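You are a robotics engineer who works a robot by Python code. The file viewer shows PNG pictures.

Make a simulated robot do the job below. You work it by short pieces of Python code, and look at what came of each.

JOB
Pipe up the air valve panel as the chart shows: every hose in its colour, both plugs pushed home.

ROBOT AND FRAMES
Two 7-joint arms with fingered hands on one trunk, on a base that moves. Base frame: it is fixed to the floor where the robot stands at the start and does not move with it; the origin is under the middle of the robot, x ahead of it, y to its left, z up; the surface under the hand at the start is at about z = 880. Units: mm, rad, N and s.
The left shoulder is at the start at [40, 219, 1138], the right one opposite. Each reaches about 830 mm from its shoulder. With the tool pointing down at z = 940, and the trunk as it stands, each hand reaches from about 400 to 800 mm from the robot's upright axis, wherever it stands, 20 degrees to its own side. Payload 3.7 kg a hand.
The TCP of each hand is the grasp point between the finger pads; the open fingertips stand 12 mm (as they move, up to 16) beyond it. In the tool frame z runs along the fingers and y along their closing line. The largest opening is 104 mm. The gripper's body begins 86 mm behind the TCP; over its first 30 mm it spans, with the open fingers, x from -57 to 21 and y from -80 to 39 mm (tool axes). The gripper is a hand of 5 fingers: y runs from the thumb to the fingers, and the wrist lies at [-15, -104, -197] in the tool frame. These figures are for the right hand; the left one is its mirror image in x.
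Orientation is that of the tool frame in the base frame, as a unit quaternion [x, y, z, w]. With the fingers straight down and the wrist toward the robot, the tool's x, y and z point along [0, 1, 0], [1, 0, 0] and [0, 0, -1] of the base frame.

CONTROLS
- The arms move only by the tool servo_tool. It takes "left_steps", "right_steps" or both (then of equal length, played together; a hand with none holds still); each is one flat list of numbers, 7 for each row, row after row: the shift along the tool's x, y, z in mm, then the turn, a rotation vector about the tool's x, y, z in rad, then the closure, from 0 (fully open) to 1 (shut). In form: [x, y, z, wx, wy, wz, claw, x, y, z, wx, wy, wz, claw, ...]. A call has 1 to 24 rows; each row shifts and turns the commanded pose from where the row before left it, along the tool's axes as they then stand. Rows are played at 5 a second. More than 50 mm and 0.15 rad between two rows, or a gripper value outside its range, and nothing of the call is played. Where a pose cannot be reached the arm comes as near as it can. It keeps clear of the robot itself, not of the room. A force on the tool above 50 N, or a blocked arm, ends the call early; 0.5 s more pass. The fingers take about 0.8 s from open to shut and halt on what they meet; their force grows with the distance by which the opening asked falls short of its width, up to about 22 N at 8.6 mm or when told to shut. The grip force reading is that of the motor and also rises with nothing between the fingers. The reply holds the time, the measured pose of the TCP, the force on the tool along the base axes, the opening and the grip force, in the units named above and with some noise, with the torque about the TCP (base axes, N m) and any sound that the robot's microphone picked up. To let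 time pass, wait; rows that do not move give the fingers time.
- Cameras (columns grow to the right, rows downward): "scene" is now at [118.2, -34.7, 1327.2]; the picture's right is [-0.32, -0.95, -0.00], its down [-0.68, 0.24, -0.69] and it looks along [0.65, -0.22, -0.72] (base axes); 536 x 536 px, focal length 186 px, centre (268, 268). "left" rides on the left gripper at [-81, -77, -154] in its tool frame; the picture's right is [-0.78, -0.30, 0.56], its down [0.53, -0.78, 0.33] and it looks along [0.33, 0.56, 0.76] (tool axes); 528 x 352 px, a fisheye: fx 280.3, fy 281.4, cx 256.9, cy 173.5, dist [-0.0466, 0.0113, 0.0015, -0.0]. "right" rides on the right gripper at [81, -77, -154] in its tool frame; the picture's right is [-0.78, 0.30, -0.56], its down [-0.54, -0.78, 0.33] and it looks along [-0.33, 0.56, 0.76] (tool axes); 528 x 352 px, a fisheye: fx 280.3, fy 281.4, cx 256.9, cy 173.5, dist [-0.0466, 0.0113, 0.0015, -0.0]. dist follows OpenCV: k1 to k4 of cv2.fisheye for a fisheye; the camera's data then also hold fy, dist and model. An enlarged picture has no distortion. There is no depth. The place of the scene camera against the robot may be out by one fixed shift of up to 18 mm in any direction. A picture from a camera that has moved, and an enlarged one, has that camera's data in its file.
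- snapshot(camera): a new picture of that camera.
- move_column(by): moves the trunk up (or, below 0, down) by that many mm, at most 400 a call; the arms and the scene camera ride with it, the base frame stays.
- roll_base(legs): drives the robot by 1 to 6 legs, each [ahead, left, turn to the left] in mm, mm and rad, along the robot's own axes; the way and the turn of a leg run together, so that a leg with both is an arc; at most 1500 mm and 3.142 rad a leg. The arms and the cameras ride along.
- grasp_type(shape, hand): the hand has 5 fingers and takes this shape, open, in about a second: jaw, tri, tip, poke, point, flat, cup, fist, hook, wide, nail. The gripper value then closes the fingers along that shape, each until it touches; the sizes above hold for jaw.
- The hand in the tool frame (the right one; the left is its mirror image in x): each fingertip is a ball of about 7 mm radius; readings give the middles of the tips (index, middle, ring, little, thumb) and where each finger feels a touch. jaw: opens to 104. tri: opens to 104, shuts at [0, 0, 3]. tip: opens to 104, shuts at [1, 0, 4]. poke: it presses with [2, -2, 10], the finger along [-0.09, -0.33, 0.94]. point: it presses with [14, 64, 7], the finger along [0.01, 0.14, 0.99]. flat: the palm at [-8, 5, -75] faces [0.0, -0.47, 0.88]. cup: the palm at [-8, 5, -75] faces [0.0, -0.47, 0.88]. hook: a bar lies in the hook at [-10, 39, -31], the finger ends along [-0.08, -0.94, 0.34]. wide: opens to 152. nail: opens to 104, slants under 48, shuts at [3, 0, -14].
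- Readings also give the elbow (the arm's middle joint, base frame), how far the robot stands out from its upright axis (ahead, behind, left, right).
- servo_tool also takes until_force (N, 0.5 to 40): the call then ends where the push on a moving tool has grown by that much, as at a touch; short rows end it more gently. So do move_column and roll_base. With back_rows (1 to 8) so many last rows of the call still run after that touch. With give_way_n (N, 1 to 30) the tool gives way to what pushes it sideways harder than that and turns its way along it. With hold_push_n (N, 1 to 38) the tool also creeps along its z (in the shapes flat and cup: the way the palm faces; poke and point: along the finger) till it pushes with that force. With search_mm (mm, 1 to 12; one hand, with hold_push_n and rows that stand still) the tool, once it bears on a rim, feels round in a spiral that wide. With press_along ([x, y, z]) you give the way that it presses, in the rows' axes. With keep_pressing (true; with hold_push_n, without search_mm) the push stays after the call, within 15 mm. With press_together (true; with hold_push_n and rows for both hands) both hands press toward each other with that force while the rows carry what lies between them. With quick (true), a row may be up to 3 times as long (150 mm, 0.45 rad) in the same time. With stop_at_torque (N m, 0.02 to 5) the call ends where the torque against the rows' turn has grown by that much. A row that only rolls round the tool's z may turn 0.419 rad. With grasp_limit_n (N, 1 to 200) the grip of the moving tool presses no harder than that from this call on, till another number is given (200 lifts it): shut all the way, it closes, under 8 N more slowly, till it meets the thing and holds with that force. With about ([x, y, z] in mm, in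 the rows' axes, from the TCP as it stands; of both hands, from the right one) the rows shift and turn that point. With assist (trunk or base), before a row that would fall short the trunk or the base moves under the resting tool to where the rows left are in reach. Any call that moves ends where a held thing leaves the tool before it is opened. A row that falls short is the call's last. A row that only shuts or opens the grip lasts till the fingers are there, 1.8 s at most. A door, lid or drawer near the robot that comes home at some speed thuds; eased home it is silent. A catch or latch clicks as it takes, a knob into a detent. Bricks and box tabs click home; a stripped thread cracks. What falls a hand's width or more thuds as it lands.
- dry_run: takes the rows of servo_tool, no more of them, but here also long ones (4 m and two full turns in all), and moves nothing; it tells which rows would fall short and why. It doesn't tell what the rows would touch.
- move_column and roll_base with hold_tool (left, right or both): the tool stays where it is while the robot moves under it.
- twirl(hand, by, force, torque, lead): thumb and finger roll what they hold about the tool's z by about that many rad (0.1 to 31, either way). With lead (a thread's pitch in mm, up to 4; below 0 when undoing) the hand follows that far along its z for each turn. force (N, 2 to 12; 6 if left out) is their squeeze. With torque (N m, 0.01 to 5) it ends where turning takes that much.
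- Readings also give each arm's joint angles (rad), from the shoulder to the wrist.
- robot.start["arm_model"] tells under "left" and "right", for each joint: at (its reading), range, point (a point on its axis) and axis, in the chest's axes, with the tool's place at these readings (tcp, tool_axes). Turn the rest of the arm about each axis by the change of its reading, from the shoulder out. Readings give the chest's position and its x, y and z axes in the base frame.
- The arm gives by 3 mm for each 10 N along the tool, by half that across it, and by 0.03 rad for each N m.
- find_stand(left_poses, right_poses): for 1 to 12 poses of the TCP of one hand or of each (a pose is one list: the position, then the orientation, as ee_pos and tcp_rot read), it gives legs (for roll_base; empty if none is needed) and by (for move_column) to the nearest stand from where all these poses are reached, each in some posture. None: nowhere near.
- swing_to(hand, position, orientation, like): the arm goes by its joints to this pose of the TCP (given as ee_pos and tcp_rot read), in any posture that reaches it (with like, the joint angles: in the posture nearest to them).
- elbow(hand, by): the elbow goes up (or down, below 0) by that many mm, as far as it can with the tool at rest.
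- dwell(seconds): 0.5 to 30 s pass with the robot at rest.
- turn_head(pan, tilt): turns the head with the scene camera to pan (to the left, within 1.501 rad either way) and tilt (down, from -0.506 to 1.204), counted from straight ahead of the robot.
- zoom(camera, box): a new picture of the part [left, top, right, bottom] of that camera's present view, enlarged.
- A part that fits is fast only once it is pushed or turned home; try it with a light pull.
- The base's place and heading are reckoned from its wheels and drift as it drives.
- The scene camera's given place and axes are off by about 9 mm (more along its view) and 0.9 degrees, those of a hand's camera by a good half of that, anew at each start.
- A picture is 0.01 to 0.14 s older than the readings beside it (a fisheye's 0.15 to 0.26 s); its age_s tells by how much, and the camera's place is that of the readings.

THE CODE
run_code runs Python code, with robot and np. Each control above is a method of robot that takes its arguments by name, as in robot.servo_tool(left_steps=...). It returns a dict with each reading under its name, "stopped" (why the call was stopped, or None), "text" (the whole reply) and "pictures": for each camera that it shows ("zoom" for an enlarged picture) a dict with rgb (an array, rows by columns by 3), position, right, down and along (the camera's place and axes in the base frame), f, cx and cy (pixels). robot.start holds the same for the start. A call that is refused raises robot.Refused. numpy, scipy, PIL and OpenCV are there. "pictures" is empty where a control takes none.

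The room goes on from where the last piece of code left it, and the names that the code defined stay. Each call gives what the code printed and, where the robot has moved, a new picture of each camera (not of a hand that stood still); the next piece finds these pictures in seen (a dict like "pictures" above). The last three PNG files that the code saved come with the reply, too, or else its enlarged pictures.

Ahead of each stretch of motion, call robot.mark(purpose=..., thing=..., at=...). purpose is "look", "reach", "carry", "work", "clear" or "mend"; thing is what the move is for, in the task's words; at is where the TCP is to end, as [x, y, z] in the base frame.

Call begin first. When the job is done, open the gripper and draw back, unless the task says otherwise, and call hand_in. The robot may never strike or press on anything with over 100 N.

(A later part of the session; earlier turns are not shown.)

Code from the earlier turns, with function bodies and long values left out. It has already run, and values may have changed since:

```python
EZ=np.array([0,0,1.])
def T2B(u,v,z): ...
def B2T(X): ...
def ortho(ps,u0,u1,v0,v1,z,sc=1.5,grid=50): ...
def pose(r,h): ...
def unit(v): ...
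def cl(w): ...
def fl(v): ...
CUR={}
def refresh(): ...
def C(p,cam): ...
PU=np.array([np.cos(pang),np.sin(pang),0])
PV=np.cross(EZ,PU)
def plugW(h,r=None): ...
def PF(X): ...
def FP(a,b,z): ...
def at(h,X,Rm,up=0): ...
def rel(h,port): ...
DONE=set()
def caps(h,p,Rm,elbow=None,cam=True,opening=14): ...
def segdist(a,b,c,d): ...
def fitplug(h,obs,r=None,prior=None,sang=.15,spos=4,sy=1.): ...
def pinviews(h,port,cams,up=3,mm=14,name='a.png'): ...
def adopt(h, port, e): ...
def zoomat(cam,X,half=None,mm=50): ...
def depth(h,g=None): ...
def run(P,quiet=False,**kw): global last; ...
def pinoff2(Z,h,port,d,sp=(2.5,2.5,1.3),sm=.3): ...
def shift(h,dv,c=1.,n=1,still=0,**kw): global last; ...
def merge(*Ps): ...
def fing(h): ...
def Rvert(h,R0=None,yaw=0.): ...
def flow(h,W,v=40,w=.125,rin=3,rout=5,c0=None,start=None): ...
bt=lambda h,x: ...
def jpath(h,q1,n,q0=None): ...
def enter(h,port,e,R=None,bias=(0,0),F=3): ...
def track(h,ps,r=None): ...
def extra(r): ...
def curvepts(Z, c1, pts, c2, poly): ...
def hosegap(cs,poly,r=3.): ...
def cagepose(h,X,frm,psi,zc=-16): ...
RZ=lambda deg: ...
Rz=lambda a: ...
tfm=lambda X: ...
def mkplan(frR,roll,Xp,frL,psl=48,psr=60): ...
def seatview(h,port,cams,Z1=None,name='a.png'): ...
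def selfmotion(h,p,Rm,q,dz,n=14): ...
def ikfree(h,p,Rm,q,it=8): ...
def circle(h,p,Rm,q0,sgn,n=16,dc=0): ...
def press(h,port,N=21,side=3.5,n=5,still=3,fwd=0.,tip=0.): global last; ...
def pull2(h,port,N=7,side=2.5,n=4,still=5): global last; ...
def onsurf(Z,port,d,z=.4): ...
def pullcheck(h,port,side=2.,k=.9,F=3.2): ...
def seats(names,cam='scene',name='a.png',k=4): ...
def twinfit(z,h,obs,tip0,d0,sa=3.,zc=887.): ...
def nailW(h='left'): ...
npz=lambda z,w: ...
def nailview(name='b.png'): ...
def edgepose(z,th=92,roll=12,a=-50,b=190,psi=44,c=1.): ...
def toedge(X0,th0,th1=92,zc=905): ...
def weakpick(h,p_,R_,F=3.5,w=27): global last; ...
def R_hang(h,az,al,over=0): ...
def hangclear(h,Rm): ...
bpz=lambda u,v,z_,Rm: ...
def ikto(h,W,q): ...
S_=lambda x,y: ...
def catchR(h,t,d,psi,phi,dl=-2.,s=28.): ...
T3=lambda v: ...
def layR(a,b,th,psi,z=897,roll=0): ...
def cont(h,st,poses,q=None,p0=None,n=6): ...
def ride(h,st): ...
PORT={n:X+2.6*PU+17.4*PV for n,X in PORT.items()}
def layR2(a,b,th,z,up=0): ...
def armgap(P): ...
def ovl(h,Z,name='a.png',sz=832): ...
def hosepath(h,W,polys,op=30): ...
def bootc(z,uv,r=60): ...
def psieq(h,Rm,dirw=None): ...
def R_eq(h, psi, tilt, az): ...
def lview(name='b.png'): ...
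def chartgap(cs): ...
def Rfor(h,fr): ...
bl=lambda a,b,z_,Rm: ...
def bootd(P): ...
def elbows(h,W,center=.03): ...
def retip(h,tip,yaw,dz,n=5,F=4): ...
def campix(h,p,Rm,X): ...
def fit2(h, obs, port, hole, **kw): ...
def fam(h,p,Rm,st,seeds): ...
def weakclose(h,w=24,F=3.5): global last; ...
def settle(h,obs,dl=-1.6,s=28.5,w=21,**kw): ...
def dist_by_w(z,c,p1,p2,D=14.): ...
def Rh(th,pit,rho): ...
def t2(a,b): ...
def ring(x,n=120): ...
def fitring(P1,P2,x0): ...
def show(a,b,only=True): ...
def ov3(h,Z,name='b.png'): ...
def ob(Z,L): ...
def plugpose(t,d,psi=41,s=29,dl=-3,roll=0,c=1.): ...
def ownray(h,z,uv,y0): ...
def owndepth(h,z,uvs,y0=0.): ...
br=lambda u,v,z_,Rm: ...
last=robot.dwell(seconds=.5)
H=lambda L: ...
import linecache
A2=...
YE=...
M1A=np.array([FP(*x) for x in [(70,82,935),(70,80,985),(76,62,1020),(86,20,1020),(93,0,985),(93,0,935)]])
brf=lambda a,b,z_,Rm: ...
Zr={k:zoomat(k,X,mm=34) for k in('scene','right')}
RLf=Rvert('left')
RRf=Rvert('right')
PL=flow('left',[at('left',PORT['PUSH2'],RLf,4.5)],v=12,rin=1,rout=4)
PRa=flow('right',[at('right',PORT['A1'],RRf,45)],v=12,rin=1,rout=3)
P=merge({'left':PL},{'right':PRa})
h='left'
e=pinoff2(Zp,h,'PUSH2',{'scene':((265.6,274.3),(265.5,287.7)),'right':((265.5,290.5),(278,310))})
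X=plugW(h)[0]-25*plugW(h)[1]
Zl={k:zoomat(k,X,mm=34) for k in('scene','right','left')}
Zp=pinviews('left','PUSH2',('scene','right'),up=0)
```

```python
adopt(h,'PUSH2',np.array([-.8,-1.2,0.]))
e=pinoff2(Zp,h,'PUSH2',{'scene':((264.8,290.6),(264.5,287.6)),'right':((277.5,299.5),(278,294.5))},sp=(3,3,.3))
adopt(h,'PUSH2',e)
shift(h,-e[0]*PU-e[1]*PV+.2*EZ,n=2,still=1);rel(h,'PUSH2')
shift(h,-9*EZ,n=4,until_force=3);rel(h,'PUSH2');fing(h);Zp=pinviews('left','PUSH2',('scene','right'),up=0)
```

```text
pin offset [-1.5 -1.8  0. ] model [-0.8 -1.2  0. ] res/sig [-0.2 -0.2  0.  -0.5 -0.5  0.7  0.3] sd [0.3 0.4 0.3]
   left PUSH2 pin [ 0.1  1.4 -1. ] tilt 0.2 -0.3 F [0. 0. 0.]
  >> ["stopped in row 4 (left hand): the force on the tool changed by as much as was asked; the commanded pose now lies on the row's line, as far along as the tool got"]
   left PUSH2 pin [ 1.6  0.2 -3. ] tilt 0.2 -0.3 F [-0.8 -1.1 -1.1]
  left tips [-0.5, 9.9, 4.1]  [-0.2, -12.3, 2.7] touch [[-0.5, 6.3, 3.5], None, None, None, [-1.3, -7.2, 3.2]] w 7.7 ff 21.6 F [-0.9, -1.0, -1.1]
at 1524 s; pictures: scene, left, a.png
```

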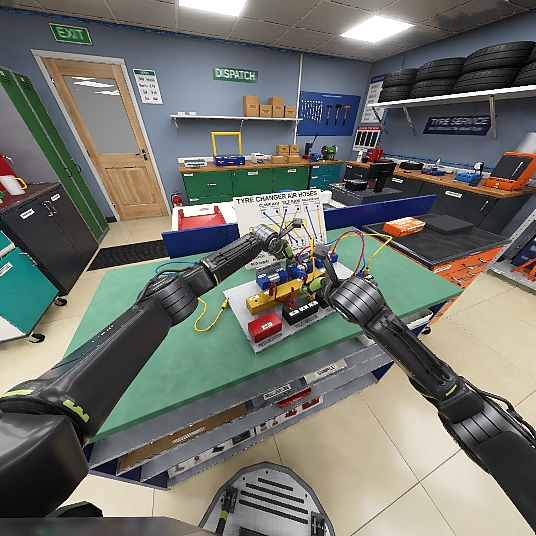

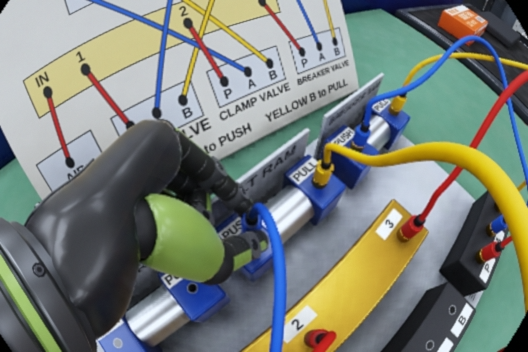

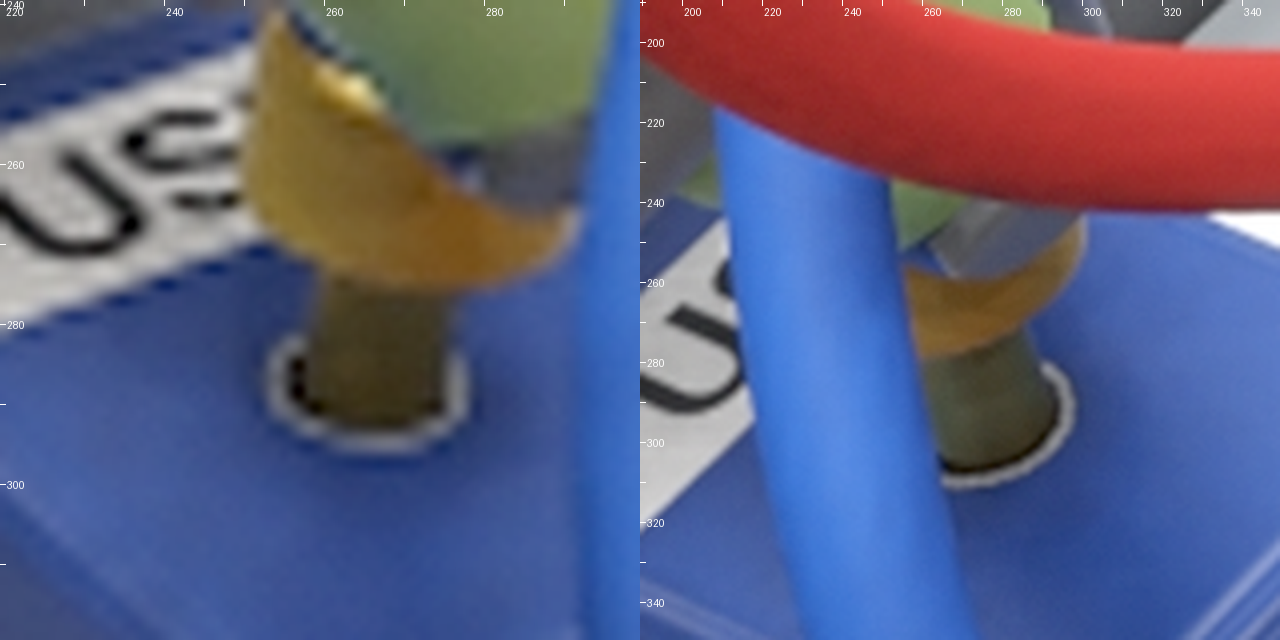

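```python
robot.mark(purpose='work',thing='plug into PUSH2',at=fl(pose(last,h)[0]-10*EZ))
ok=press('left','PUSH2',side=3,tip=2);print(ok);seatview('left','PUSH2',('scene','left'))
```

```text
>> ['heard: snap']
   left PUSH2 pin [ -1.9   0.7 -13.7] tilt -1.2 1.4 F [-1.   1.9 19.8]
  left tips [-0.5, 9.9, 4.1]  [-0.5, -12.2, 0.7] touch [[-0.9, 6.3, 3.5], None, None, [42.8, 4.8, -42.8], [-0.7, -7.2, 1.9]] w 7.9 ff 22.0 F [-0.9, 2.0, 19.8]
True
at 1525 s; pictures: scene, left, a.png
```

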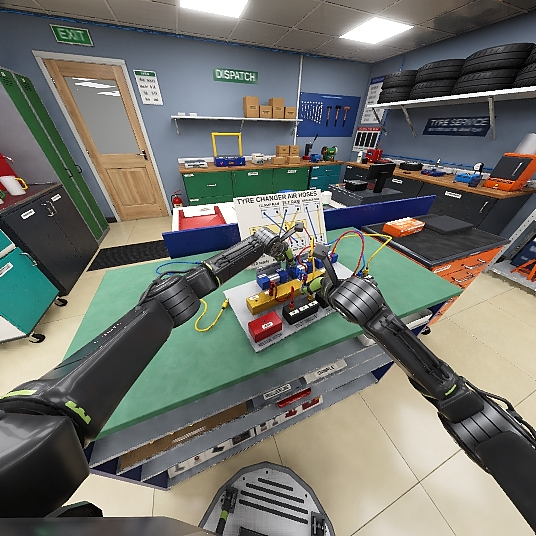

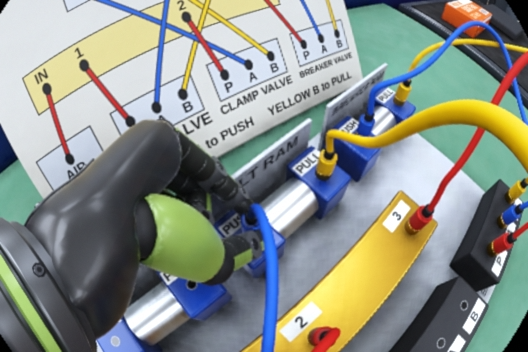

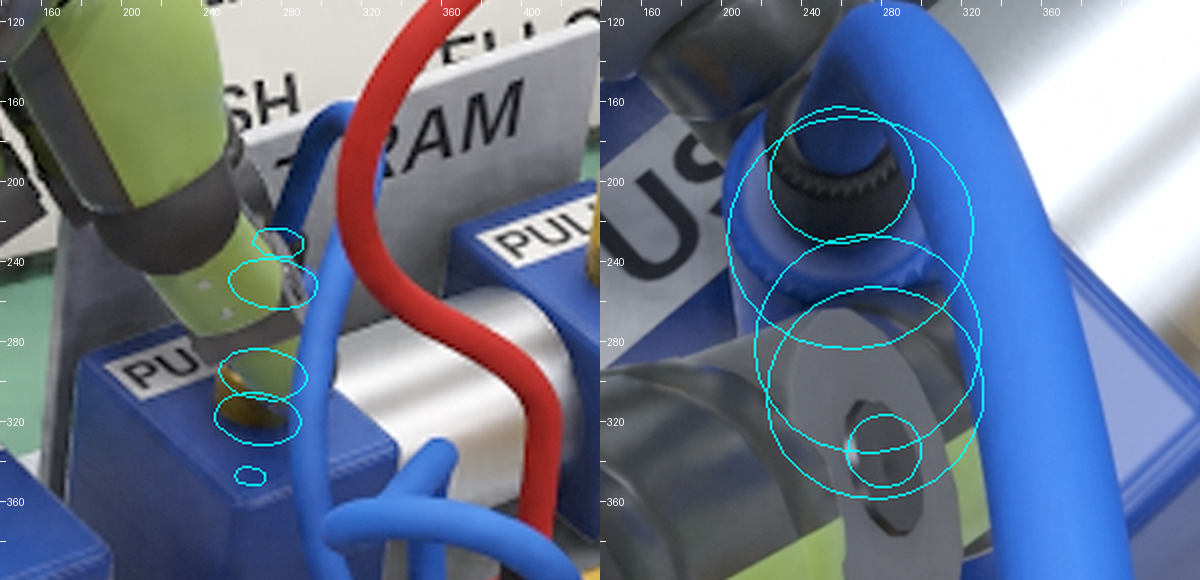

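```python
pullcheck('left','PUSH2',side=1.3,k=.72);seats(['PUSH2','PULL2'],name='a.png',k=2)
```

```text
pull F 1.9 rise 1.6
  pull F -1.4 rise 1.7
   left PUSH2 pin [ -2.1  -0.2 -11.9] tilt -1.9 0.5 F [ 0.4  1.2 -2. ]
  left tips [-0.5, 9.9, 4.1]  [0.0, -12.6, 2.2] touch [[-1.1, 6.5, 3.8], None, None, None, [-0.1, -6.9, 2.0]] w 7.9 ff 21.5 F [0.5, 1.2, -2.0]
at 1527 s; pictures: scene, a.png
```

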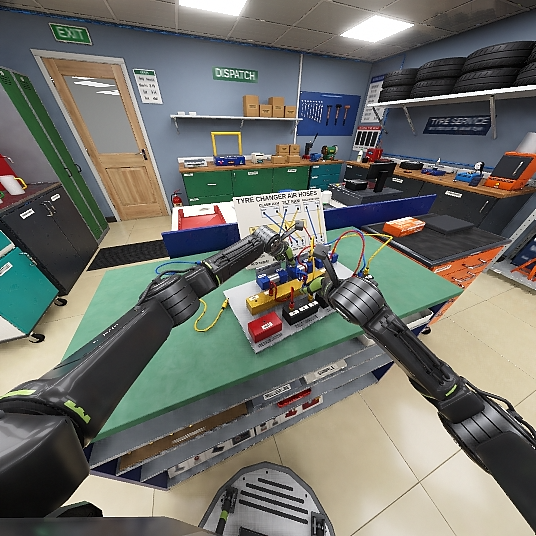

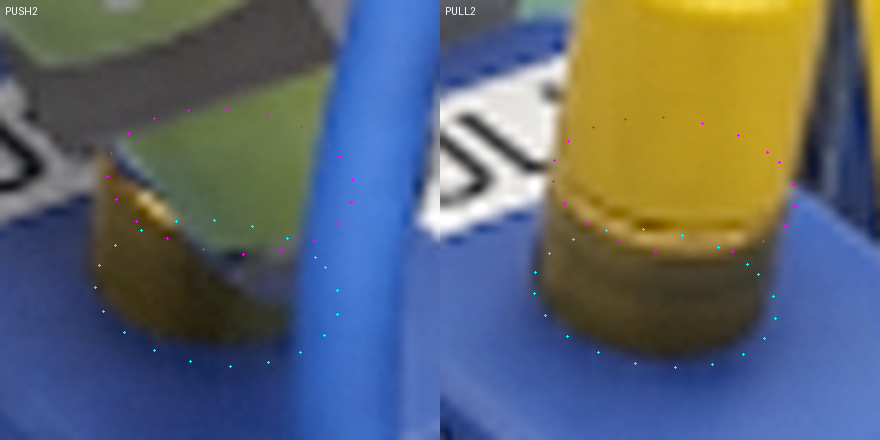

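```python
DONE.add('PUSH2')
RRf=Rvert('right');pr,_,_=at('right',PORT['A1'],RRf,4);csR=caps('right',pr,RRf,cam=True)
Rl=pose(last,'left')[1];Xp=PORT['A1']+3*EZ
P1plug=[(PORT['P1'],PORT['P1']+33*EZ,7)]
def clear(o,X): 
    a=X+unit(o-X)*12
    return round(min(segdist(a,o,M1A[i],M1A[i+1])-3 for i in range(len(M1A)-1))),round(min(segdist(a,o,x,y)-r for x,y,r in csR+P1plug))
print('scene',PF(CUR['scene']['position']).round(),clear(np.array(CUR['scene']['position']),Xp))
for a,b,z_ in((130,160,1010),(80,155,1010),(30,150,1010),(-25,125,1000),(-20,160,1010),(60,120,1040)):
    for frm in(-114,-95):
        R_=Rfor('left',frm);p_=FP(a,b,z_);o=p_+R_@np.array([-81,-77,-154]);v=R_.T@unit(Xp-o)
        x,y,zz=v@np.array([-.78,-.3,.56]),v@np.array([.53,-.78,.33]),v@np.array([.33,.56,.76]);th=np.arccos(zz);r_=280*th/np.hypot(x,y)
        csL=caps('left',p_,R_,cam=False,opening=26)
        print((a,b,z_),frm,PF(o).round(),'pix',round(257+r_*x),round(173+r_*y),clear(o,Xp),round(min(segdist(Xp,o,x_,y_)-r for x_,y_,r in csL)))
```

```text
scene [-149. -285. 1388.] (23, 2)
(130, 160, 1010) -114 [  84.  104. 1186.] pix 379 375 (27, 7) 50
(130, 160, 1010) -95 [ 104.   92. 1186.] pix 330 412 (32, 7) 44
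(80, 155, 1010) -114 [  34.   99. 1186.] pix 410 330 (10, 6) 53
(80, 155, 1010) -95 [  54.   87. 1186.] pix 379 380 (16, 5) 50
(30, 150, 1010) -114 [ -16.   94. 1186.] pix 433 288 (0, 6) 54
(30, 150, 1010) -95 [   4.   82. 1186.] pix 420 346 (-1, 4) 53
(-25, 125, 1000) -114 [ -71.   69. 1176.] pix 446 232 (9, 6) 54
(-25, 125, 1000) -95 [ -51.   57. 1176.] pix 453 292 (7, 4) 54
(-20, 160, 1010) -114 [ -66.  104. 1186.] pix 460 259 (13, 7) 54
(-20, 160, 1010) -95 [ -46.   92. 1186.] pix 458 325 (9, 6) 54
(60, 120, 1040) -114 [  14.   64. 1216.] pix 386 297 (4, 2) 52
(60, 120, 1040) -95 [  34.   52. 1216.] pix 370 338 (11, 1) 50
at 1527 s; pictures: none, as the robot has not moved
```

```python
h='left';pp,RR=pose(last,h);n_=unit(RR[:,2]*[1,1,0]);p0_=pp-2*EZ
Wt=[(p0_+7*EZ-14*n_-1.5*PV,RR,cl(22)),(p0_+38*EZ-50*n_-14*PV,RR,cl(26)),(FP(80,165,1005),Rfor(h,-114),cl(28)),(FP(-20,160,1005),Rfor(h,-114),cl(30))]
W=flow(h,Wt,v=32,rin=2,rout=4,start=(p0_,RR),c0=cl(21));track(h,W);elbows(h,W,0.);print([round(chartgap(caps(h,a,b))) for a,b,_ in W])
robot.mark(purpose='clear',thing='blue plug in PUSH2',at=fl(W[-1][0]))
shift(h,-2*EZ,c=cl(21),n=1,still=1)
W=flow(h,Wt,v=32,rin=2,rout=4)
PRa=flow('right',[at('right',PORT['A1'],Rvert('right'),5)],v=8,rin=1,rout=3);PRa=[(*pose(last,'right'),1.)]*(len(W)-len(PRa))+PRa
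run({h:W,'right':PRa});fing('right');rel('right','A1');print(B2T(np.array(last['left_elbow'])))
Zp=pinviews('right','A1',('left','scene'),up=4)
X=plugW('right')[0]-25*plugW('right')[1];Zr={k:zoomat(k,X,mm=34) for k in('left','scene','right')};ov3('right',Zr,'b.png');seats(['PUSH2','PULL2'],name='c.png',k=2)
```

```text
track left end [ 1.02  1.   -0.91  1.87  1.04 -1.06  1.29] min margin 0.62 maxerr 0.0 elbow over table z 1084
[[ 291  222  128   56]
 [ 113  132  130  111]
 [1089 1091 1083 1090]]
Traceback (most recent call last):
  File "code686", line 4, in <module>
    W=flow(h,Wt,v=32,rin=2,rout=4,start=(p0_,RR),c0=cl(21));track(h,W);elbows(h,W,0.);print([round(chartgap(caps(h,a,b))) for a,b,_ in W])
                                                                                                   ~~~~~~~~^^^^^^^^^^^^^
  File "code504", line 6, in chartgap
    def chartgap(cs): return min((236+.45*(x[2]-880))-PF(x)[1]-r for a,b,r in cs for x in(a,b) if x[2]<1290 and PF(x)[0]>-r)
                             ~~~^^^^^^^^^^^^^^^^^^^^^^^^^^^^^^^^^^^^^^^^^^^^^^^^^^^^^^^^^^^^^^^^^^^^^^^^^^^^^^^^^^^^^^^^^^^^
ValueError: min() iterable argument is empty
at 1527 s; pictures: none, as the robot has not moved
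```

```python
robot.mark(purpose='clear',thing='blue plug in PUSH2',at=fl(W[-1][0]))
shift(h,-2*EZ,c=cl(21),n=1,still=1)
W=flow(h,Wt,v=32,rin=2,rout=4)
PRa=flow('right',[at('right',PORT['A1'],Rvert('right'),5)],v=8,rin=1,rout=3);PRa=[(*pose(last,'right'),1.)]*(len(W)-len(PRa))+PRa
run({h:W,'right':PRa});fing('right');rel('right','A1');print(B2T(np.array(last['left_elbow'])))
Zp=pinviews('right','A1',('left','scene'),up=4)
X=plugW('right')[0]-25*plugW('right')[1];Zr={k:zoomat(k,X,mm=34) for k in('left','scene','right')};ov3('right',Zr,'b.png');seats(['PUSH2','PULL2'],name='c.png',k=2)
```

```text
left err [-0.   2.2  0.4] rot 0.003
   right err [-0.2  1.5  1.7] rot 0.005
  right tips [1.0, 9.4, 4.2]  [-0.7, -11.7, 2.2] touch [[0.8, 6.1, 4.3], None, None, None, [0.3, -7.4, 3.1]] w 7.6 ff 21.2 F [0.3, 0.2, -0.2]
   right A1 pin [-0.3  1.6  6.7] tilt -0.1 0.2 F [ 0.3  0.2 -0.2]
[  39.1  104.8 1095.6]
at 1532 s; pictures: scene, right, left, a.png, b.png, c.png
```

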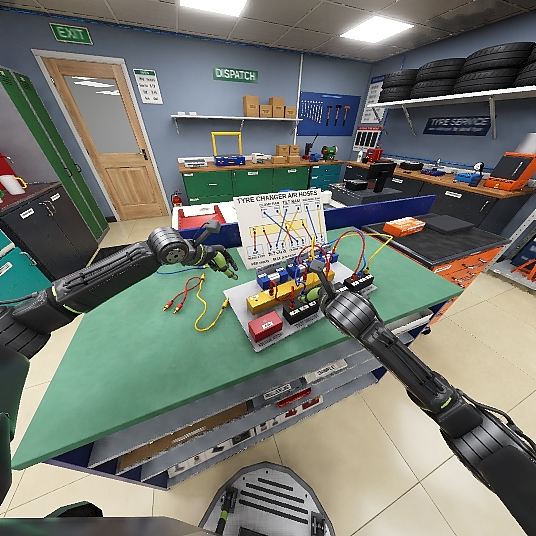

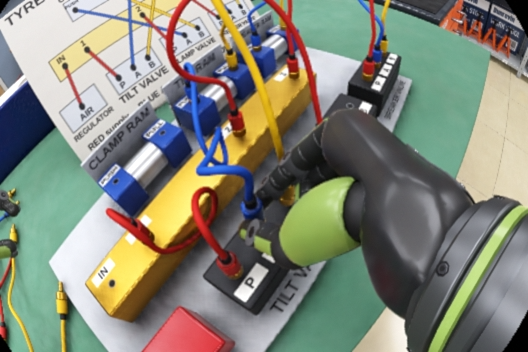

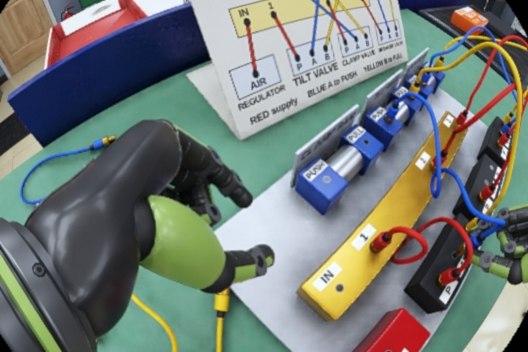

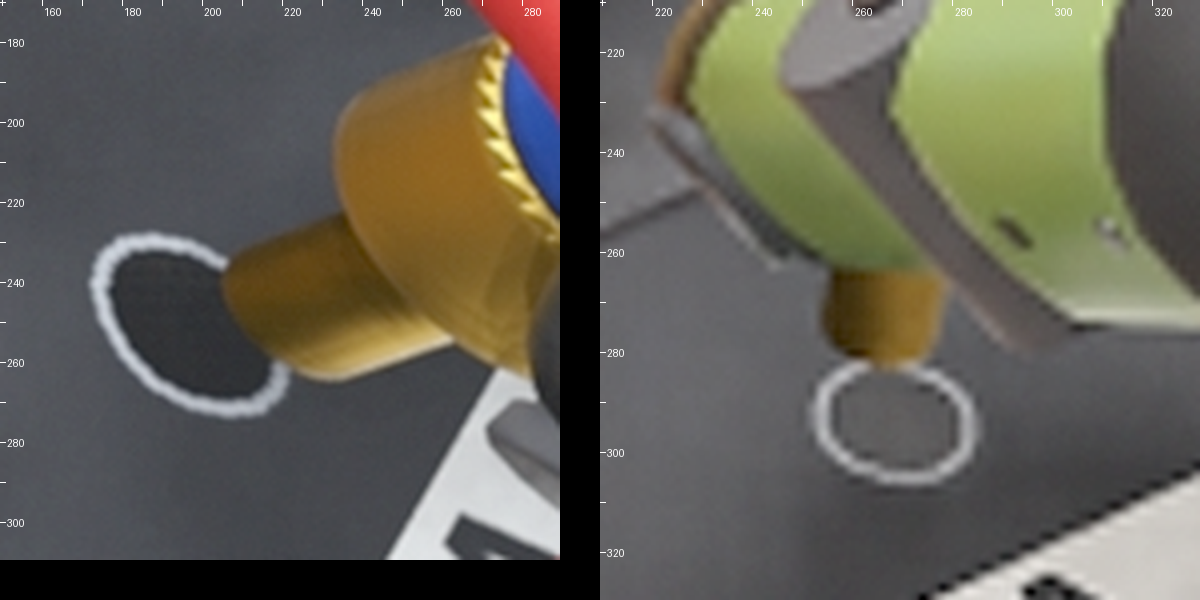

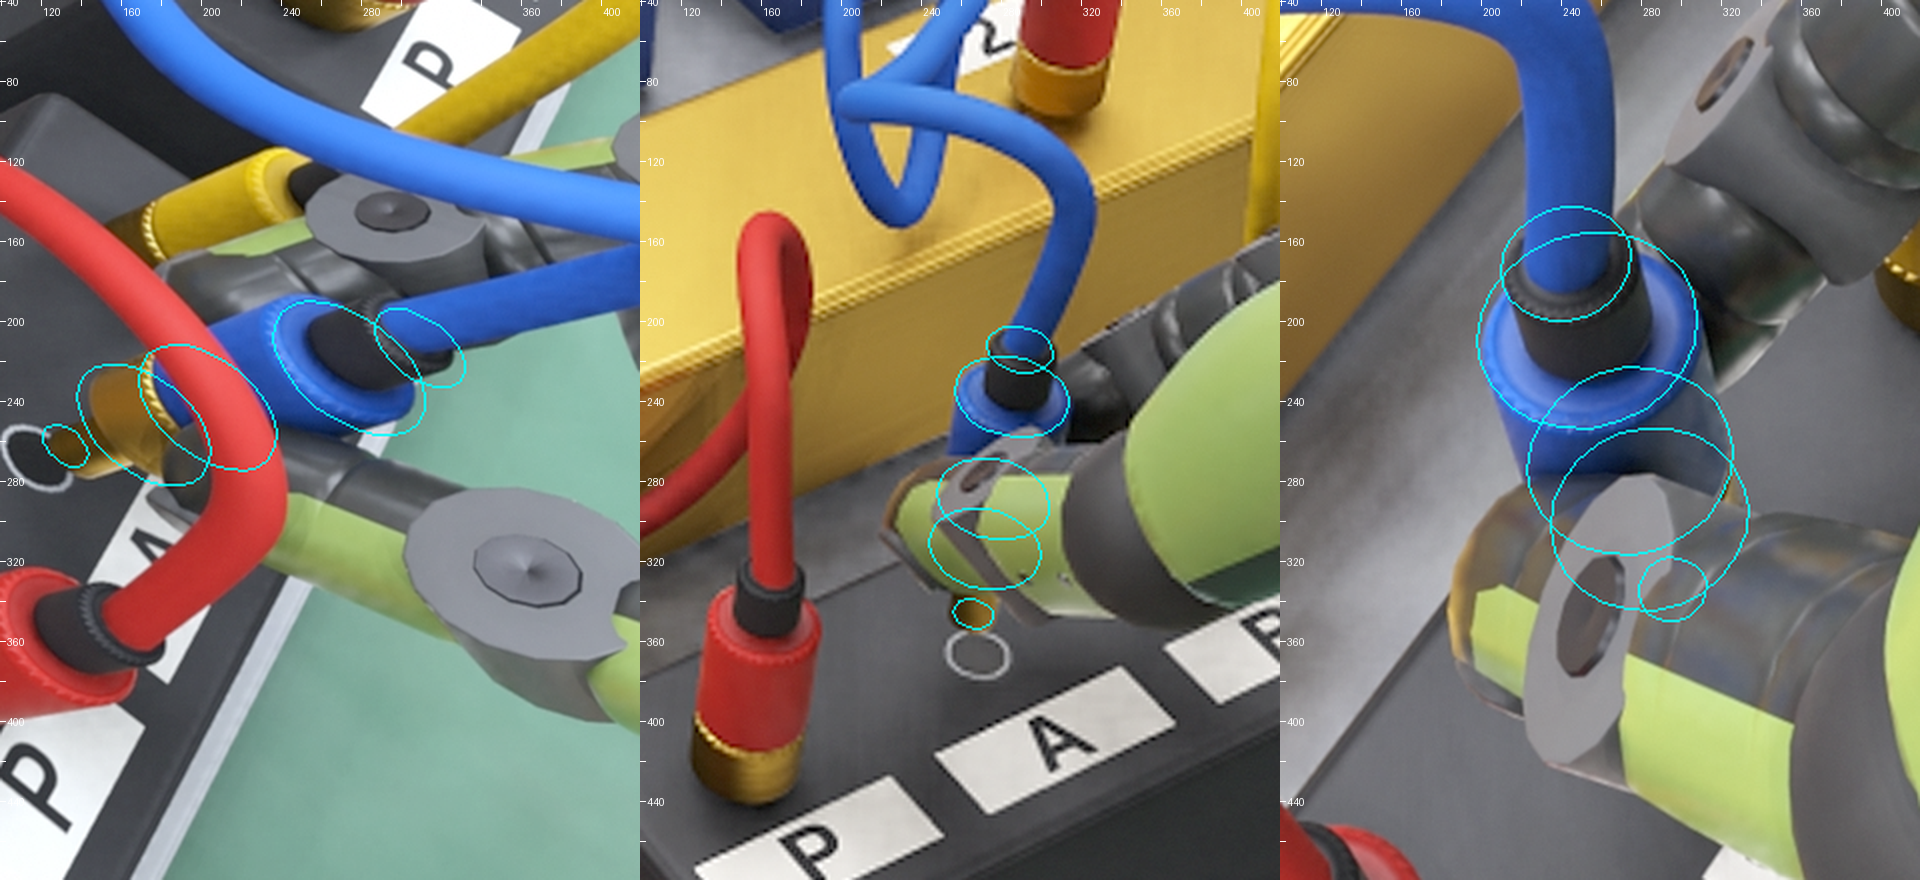

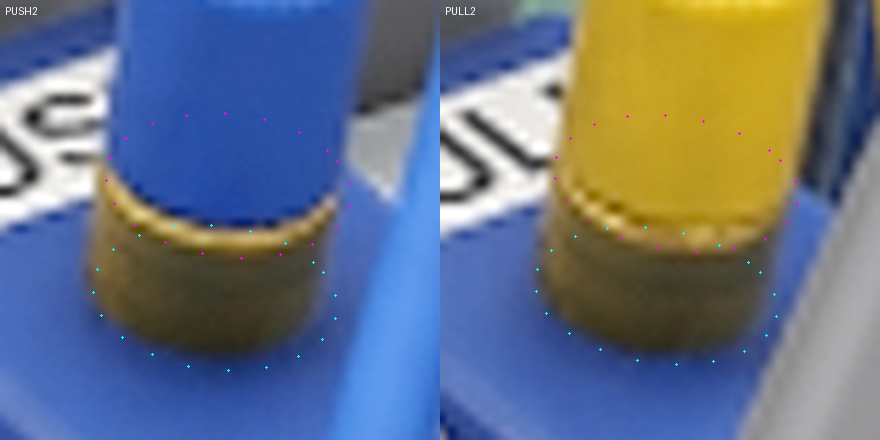

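```python
h='right'
fit2(h,[(Zr['left'],'left',0,(137,265.5)),(Zr['left'],'left',47,(304,205.5)),(Zr['scene'],'scene',0,(266,348.5)),(Zr['scene'],'scene',47,(290.5,216)),(Zr['right'],'right',47,(246,176))],'A1',{'left':(119,269),'scene':(269,367.5)},sy=2,spos=3,sang=.15)
e=pinoff2(Zp,h,'A1',{'left':((223,247.5),(197,250.5)),'scene':((264.7,275.5),(268.7,294))})
print([round(hosegap(caps(h,*at(h,PORT['A1'],Rvert(h),u)[:2]),YE)) for u in (0,-7,-14)])
```

```text
right tip [-18.5  -1.4  22.2] centre [ 2.9 -1.5  1.2] y0 -0.9 psi 45.6 side 0.3 res/sigma [-0.9 -0.1  1.1  0.8  0.7  0.9 -0.5 -1.8 -0.8 -0.7]
   right depth offset -0.2 (+ is outward), grip 26.5 from tip, y -1.5
   right A1 pin [-1.3  0.5  7. ] tilt -1.3 -1.9 F [ 0.3  0.2 -0.2]
pin offset [-2.1  0.3  7.2] model [-1.3  0.5  7. ] res/sig [-0.3 -0.1  0.2 -0.3  0.3  0.3 -0.2] sd [0.4 0.2 0.4]
[6, 6, 6]
at 1532 s; pictures: none, as the robot has not moved
```

```python
adopt(h,'A1',e);R2=Rvert(h)
robot.mark(purpose='carry',thing='blue plug for A1',at=fl(at(h,PORT['A1'],R2,2.5)[0]))
run({h:flow(h,[at(h,PORT['A1'],R2,2.5)],v=5,w=.06,rin=1,rout=2)});rel(h,'A1')
Zp=pinviews('right','A1',('left','scene'),up=2)
```

```text
right err [-0.6  0.6 -1.6] rot 0.009
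   right A1 pin [-0.7  0.4  0.9] tilt -0.2 -0.4 F [ 0.1  0.  -1.4]
at 1533 s; pictures: scene, right, a.png
```

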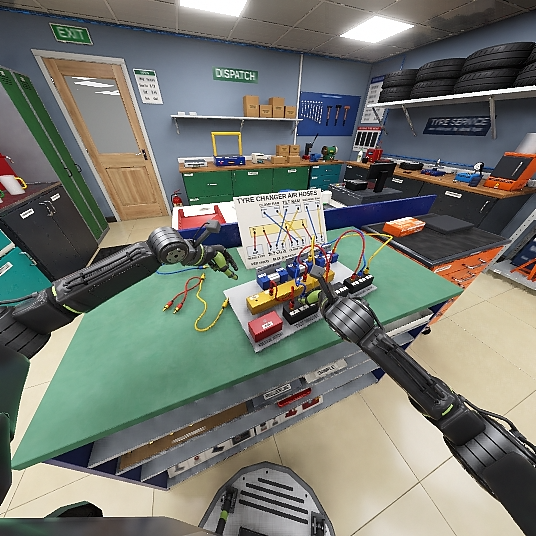

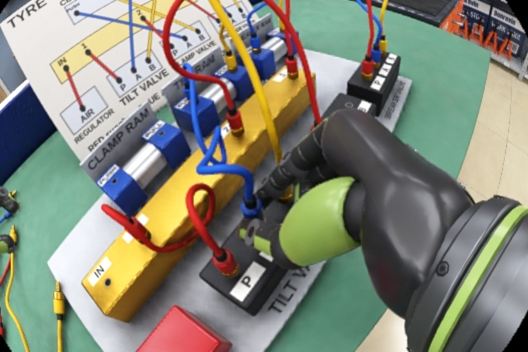

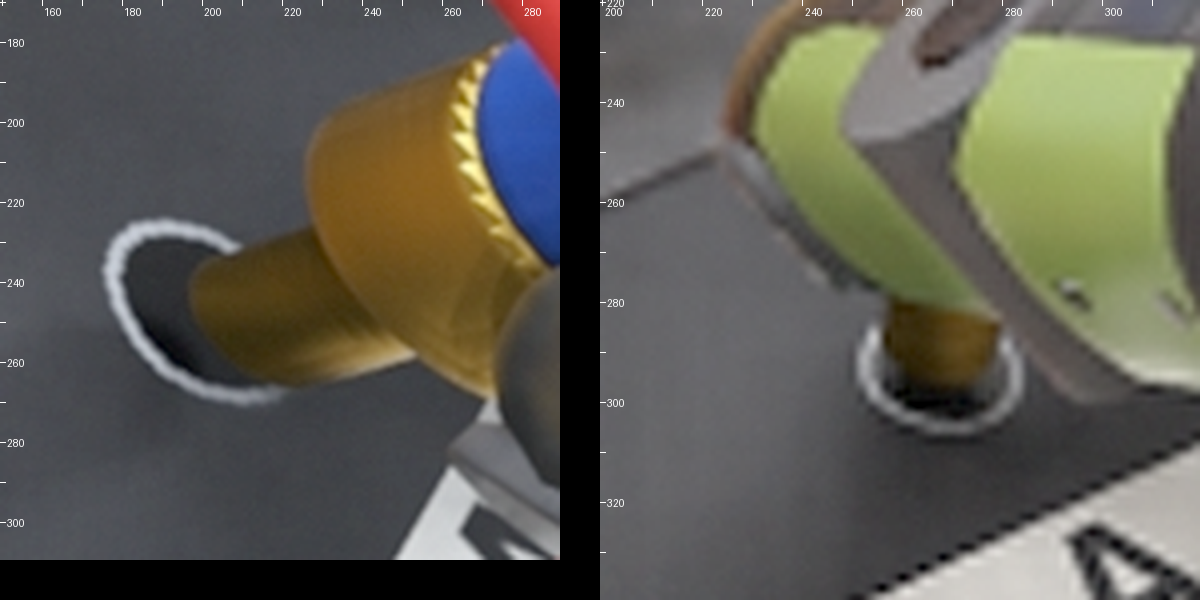

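```python
e=pinoff2(Zp,h,'A1',{'left':((215,250),(200,247.5)),'scene':((267.7,289.7),(267.5,294.3))},sp=(2.5,2.5,2.5));adopt(h,'A1',e)
robot.mark(purpose='work',thing='blue plug into A1',at=fl(pose(last,h)[0]-14*EZ))
if np.hypot(e[0],e[1])>.7: shift(h,-.85*(e[0]*PU+e[1]*PV),n=1,still=1);rel(h,'A1')
shift(h,-11*EZ,n=4,until_force=3);rel(h,'A1');fing(h);Zp=pinviews('right','A1',('left','scene'),up=0)
```

```text
pin offset [-0.9 -0.7  2.3] model [-0.7  0.4  0.9] res/sig [-0.1 -0.5  0.6 -0.3  0.2  0.2 -0.2] sd [0.4 0.2 0.4]
   right A1 pin [-0.3 -0.6  3.4] tilt -0.3 -0.4 F [-0.2  0.9  0.1]
  >> ["stopped in row 4 (right hand): the force on the tool changed by as much as was asked; the commanded pose now lies on the row's line, as far along as the tool got"]
   right A1 pin [ 1.  -1.6 -3.7] tilt -0.2 -0.5 F [-0.1  0.8 -0.2]
  right tips [1.0, 9.4, 4.2]  [1.7, -11.7, 2.2] touch [[0.7, 5.8, 3.9], None, None, None, [1.3, -7.2, 3.6]] w 7.6 ff 22.2 F [-0.1, 0.8, -0.2]
at 1535 s; pictures: scene, right, a.png
```

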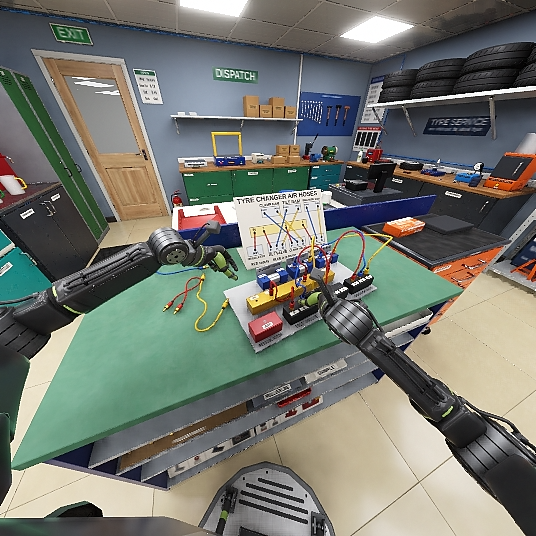

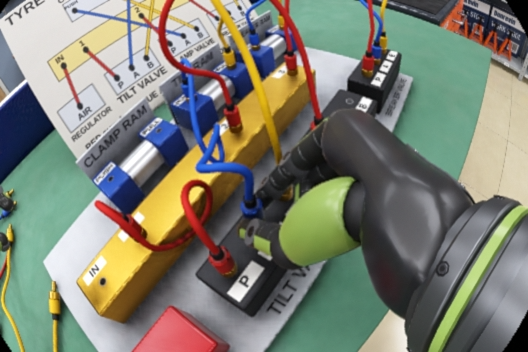

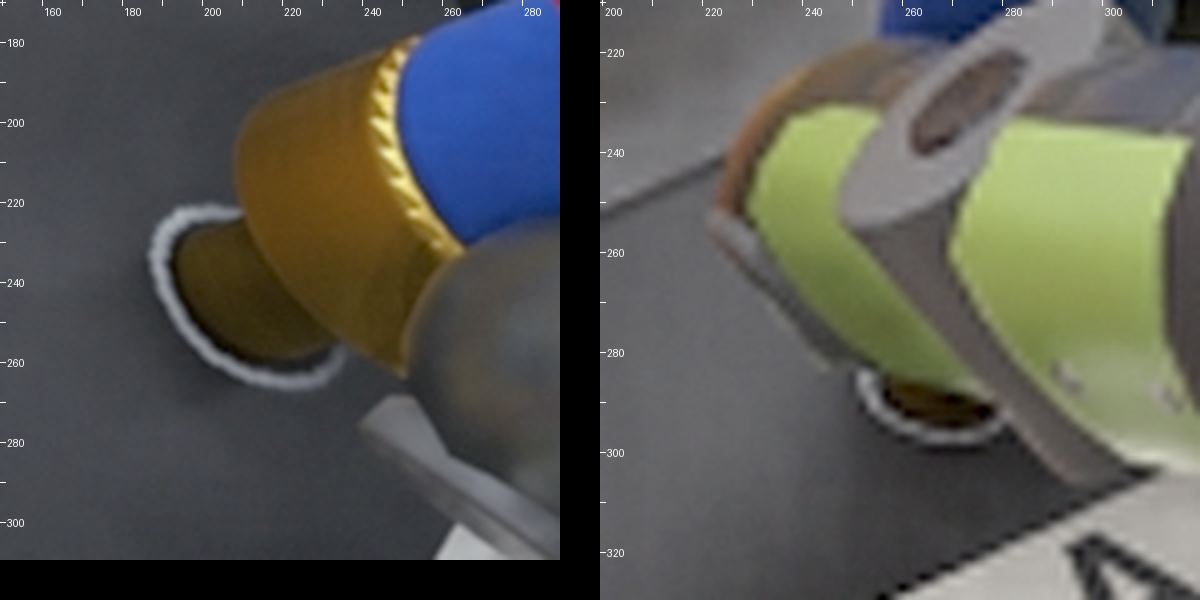

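```python
ok=press('right','A1',side=3,tip=3);print(ok);seatview('right','A1',('left','right'))
```

```text
>> ['heard: snap']
   right A1 pin [  0.6  -2.1 -14.1] tilt 1.3 -1.9 F [ 2.6  0.6 20. ]
  right tips [1.0, 9.4, 4.2]  [1.6, -11.8, 2.1] touch [[1.6, 6.3, 4.5], None, None, None, [1.0, -7.3, 2.8]] w 8.3 ff 21.4 F [2.6, 0.4, 20.0]
True
at 1537 s; pictures: scene, right, a.png
```

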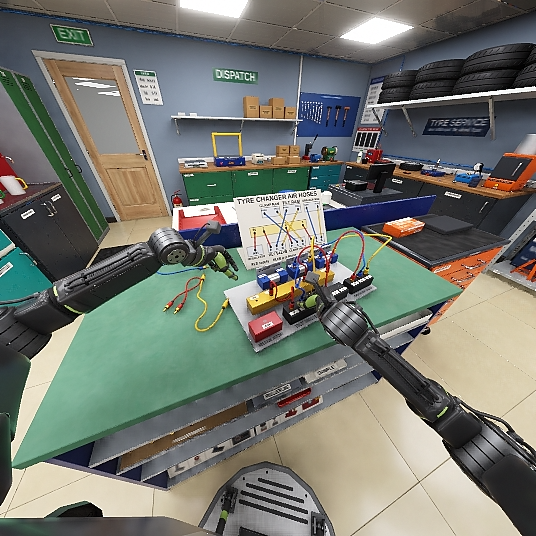

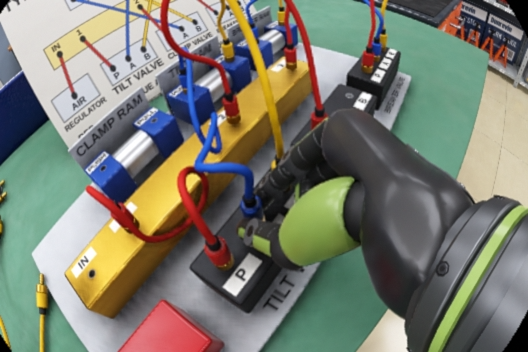

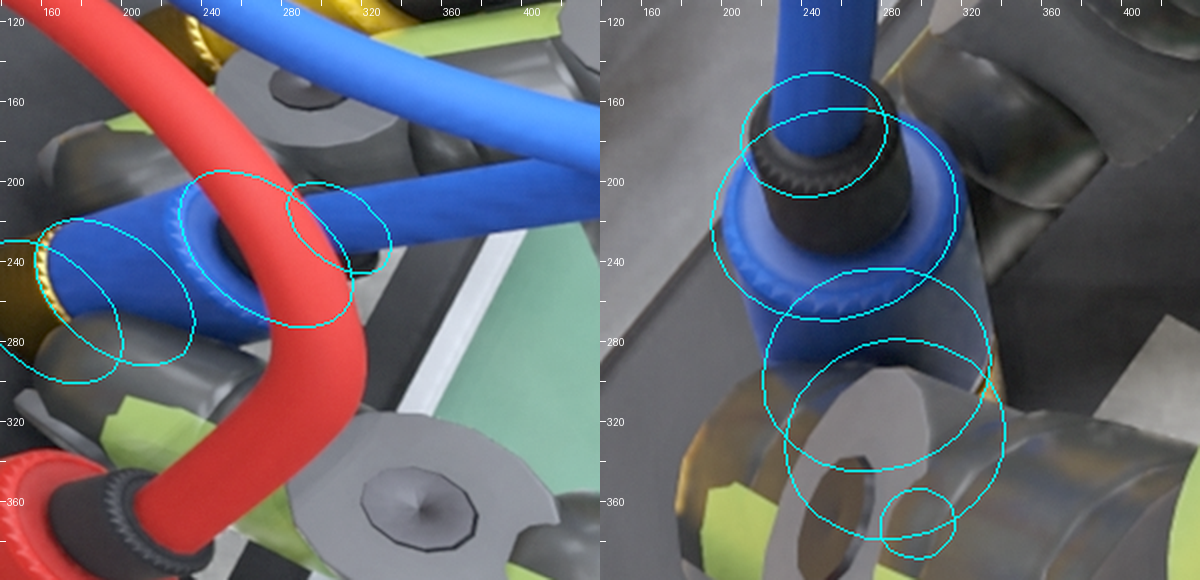

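```python
pullcheck('right','A1',side=1.3,k=.72)
refresh();zs=[zoomat('scene',T2B(u,v,885),mm=130) for u,v in((380,200),(260,300),(330,430),(300,540))]
ortho([C(z,'scene') for z in zs],120,520,100,620,884,sc=2.5).save('b.png')
```

```text
pull F 2.3 rise 1.9
  pull F -3.0 rise 1.9
   right A1 pin [ -0.3  -1.9 -12.2] tilt 1.0 -3.3 F [ 0.9  3.2 -3.3]
  right tips [1.0, 9.4, 4.2]  [1.2, -12.2, 2.0] touch [[1.3, 5.3, 3.9], None, None, None, [1.0, -6.6, 2.0]] w 8.2 ff 21.7 F [1.1, 3.1, -3.3]
at 1539 s; pictures: scene, b.png
```

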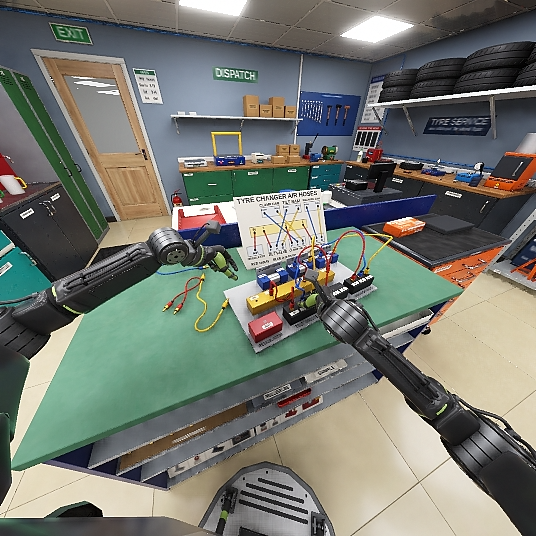

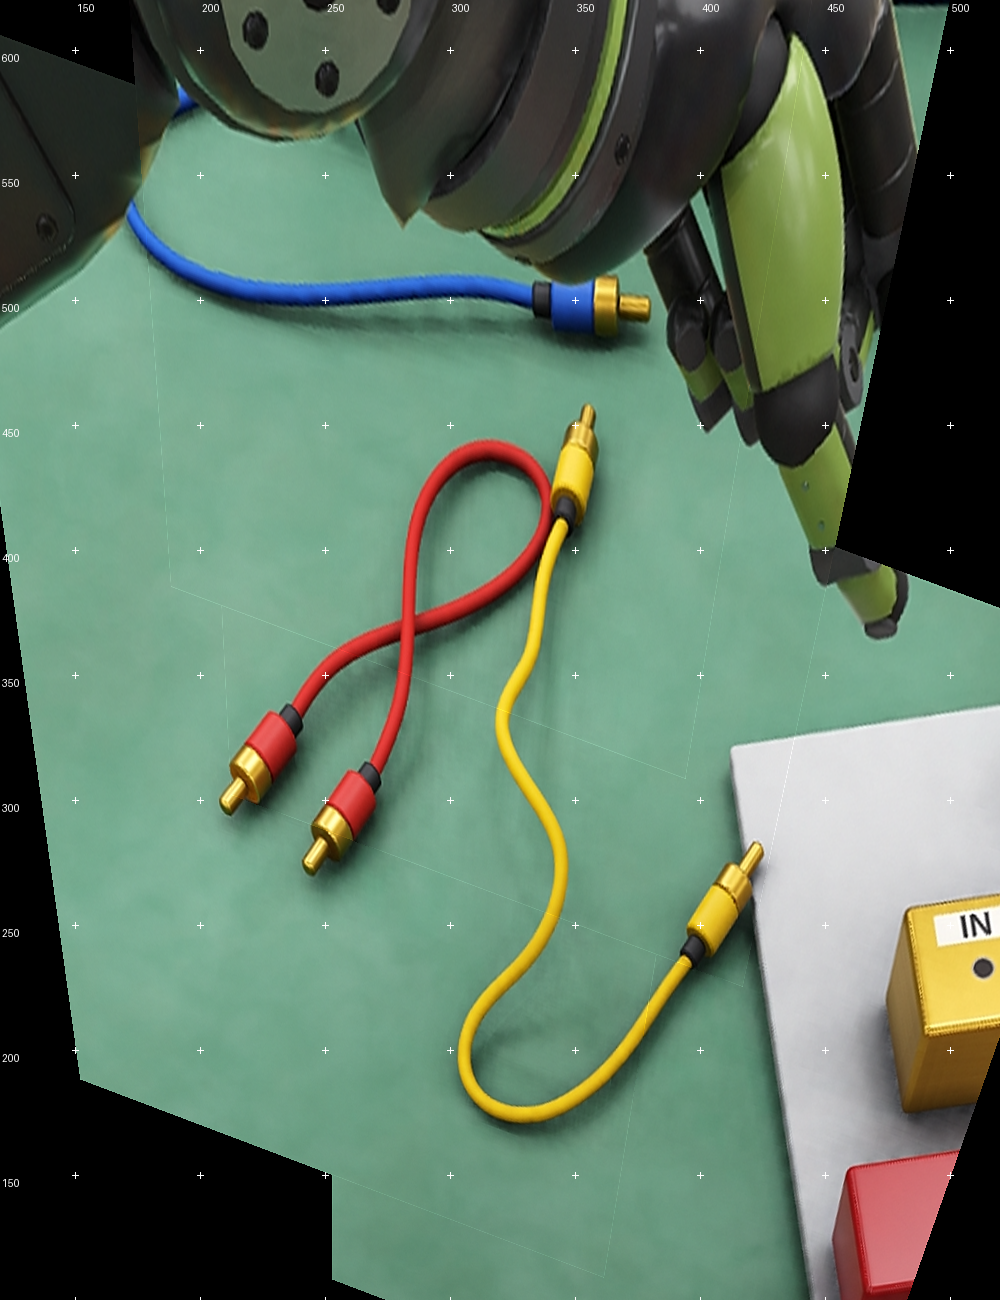

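```python
DONE.add('A1')
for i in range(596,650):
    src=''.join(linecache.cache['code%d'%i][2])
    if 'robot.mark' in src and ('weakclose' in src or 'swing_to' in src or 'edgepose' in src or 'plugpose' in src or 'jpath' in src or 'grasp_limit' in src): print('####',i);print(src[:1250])
```

```text
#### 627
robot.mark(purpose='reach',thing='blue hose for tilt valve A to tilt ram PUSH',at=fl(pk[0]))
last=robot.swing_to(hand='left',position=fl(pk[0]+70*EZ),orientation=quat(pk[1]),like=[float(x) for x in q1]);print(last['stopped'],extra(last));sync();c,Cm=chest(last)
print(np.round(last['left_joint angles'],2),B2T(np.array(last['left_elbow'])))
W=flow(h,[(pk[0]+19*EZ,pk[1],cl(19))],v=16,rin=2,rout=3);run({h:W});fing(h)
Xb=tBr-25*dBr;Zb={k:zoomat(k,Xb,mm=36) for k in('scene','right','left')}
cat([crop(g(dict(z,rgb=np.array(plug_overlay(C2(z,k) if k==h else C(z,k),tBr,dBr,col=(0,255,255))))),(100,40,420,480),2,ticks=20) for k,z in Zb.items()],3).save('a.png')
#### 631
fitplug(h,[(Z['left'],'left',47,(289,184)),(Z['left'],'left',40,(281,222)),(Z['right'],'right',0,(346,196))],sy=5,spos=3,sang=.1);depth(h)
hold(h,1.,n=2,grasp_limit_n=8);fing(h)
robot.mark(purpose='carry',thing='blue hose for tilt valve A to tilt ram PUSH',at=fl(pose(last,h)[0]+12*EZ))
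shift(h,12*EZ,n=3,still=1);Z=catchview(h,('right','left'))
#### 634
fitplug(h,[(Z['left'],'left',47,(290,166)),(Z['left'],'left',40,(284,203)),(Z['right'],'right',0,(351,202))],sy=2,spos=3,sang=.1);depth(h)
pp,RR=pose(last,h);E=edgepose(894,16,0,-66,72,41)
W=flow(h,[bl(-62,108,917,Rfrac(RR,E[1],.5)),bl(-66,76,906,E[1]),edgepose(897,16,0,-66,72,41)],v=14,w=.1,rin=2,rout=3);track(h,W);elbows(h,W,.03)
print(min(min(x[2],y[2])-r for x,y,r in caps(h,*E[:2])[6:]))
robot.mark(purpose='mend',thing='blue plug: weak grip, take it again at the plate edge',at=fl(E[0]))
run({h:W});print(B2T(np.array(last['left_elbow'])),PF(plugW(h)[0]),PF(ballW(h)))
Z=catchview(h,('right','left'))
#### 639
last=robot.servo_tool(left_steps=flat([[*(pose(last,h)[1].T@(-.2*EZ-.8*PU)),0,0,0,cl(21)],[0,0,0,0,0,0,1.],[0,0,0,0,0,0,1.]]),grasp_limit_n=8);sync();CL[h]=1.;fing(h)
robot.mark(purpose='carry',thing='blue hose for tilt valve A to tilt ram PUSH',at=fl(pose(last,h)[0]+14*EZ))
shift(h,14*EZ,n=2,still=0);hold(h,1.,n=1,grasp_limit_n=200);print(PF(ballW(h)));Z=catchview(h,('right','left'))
at 1539 s; pictures: none, as the robot has not moved
```

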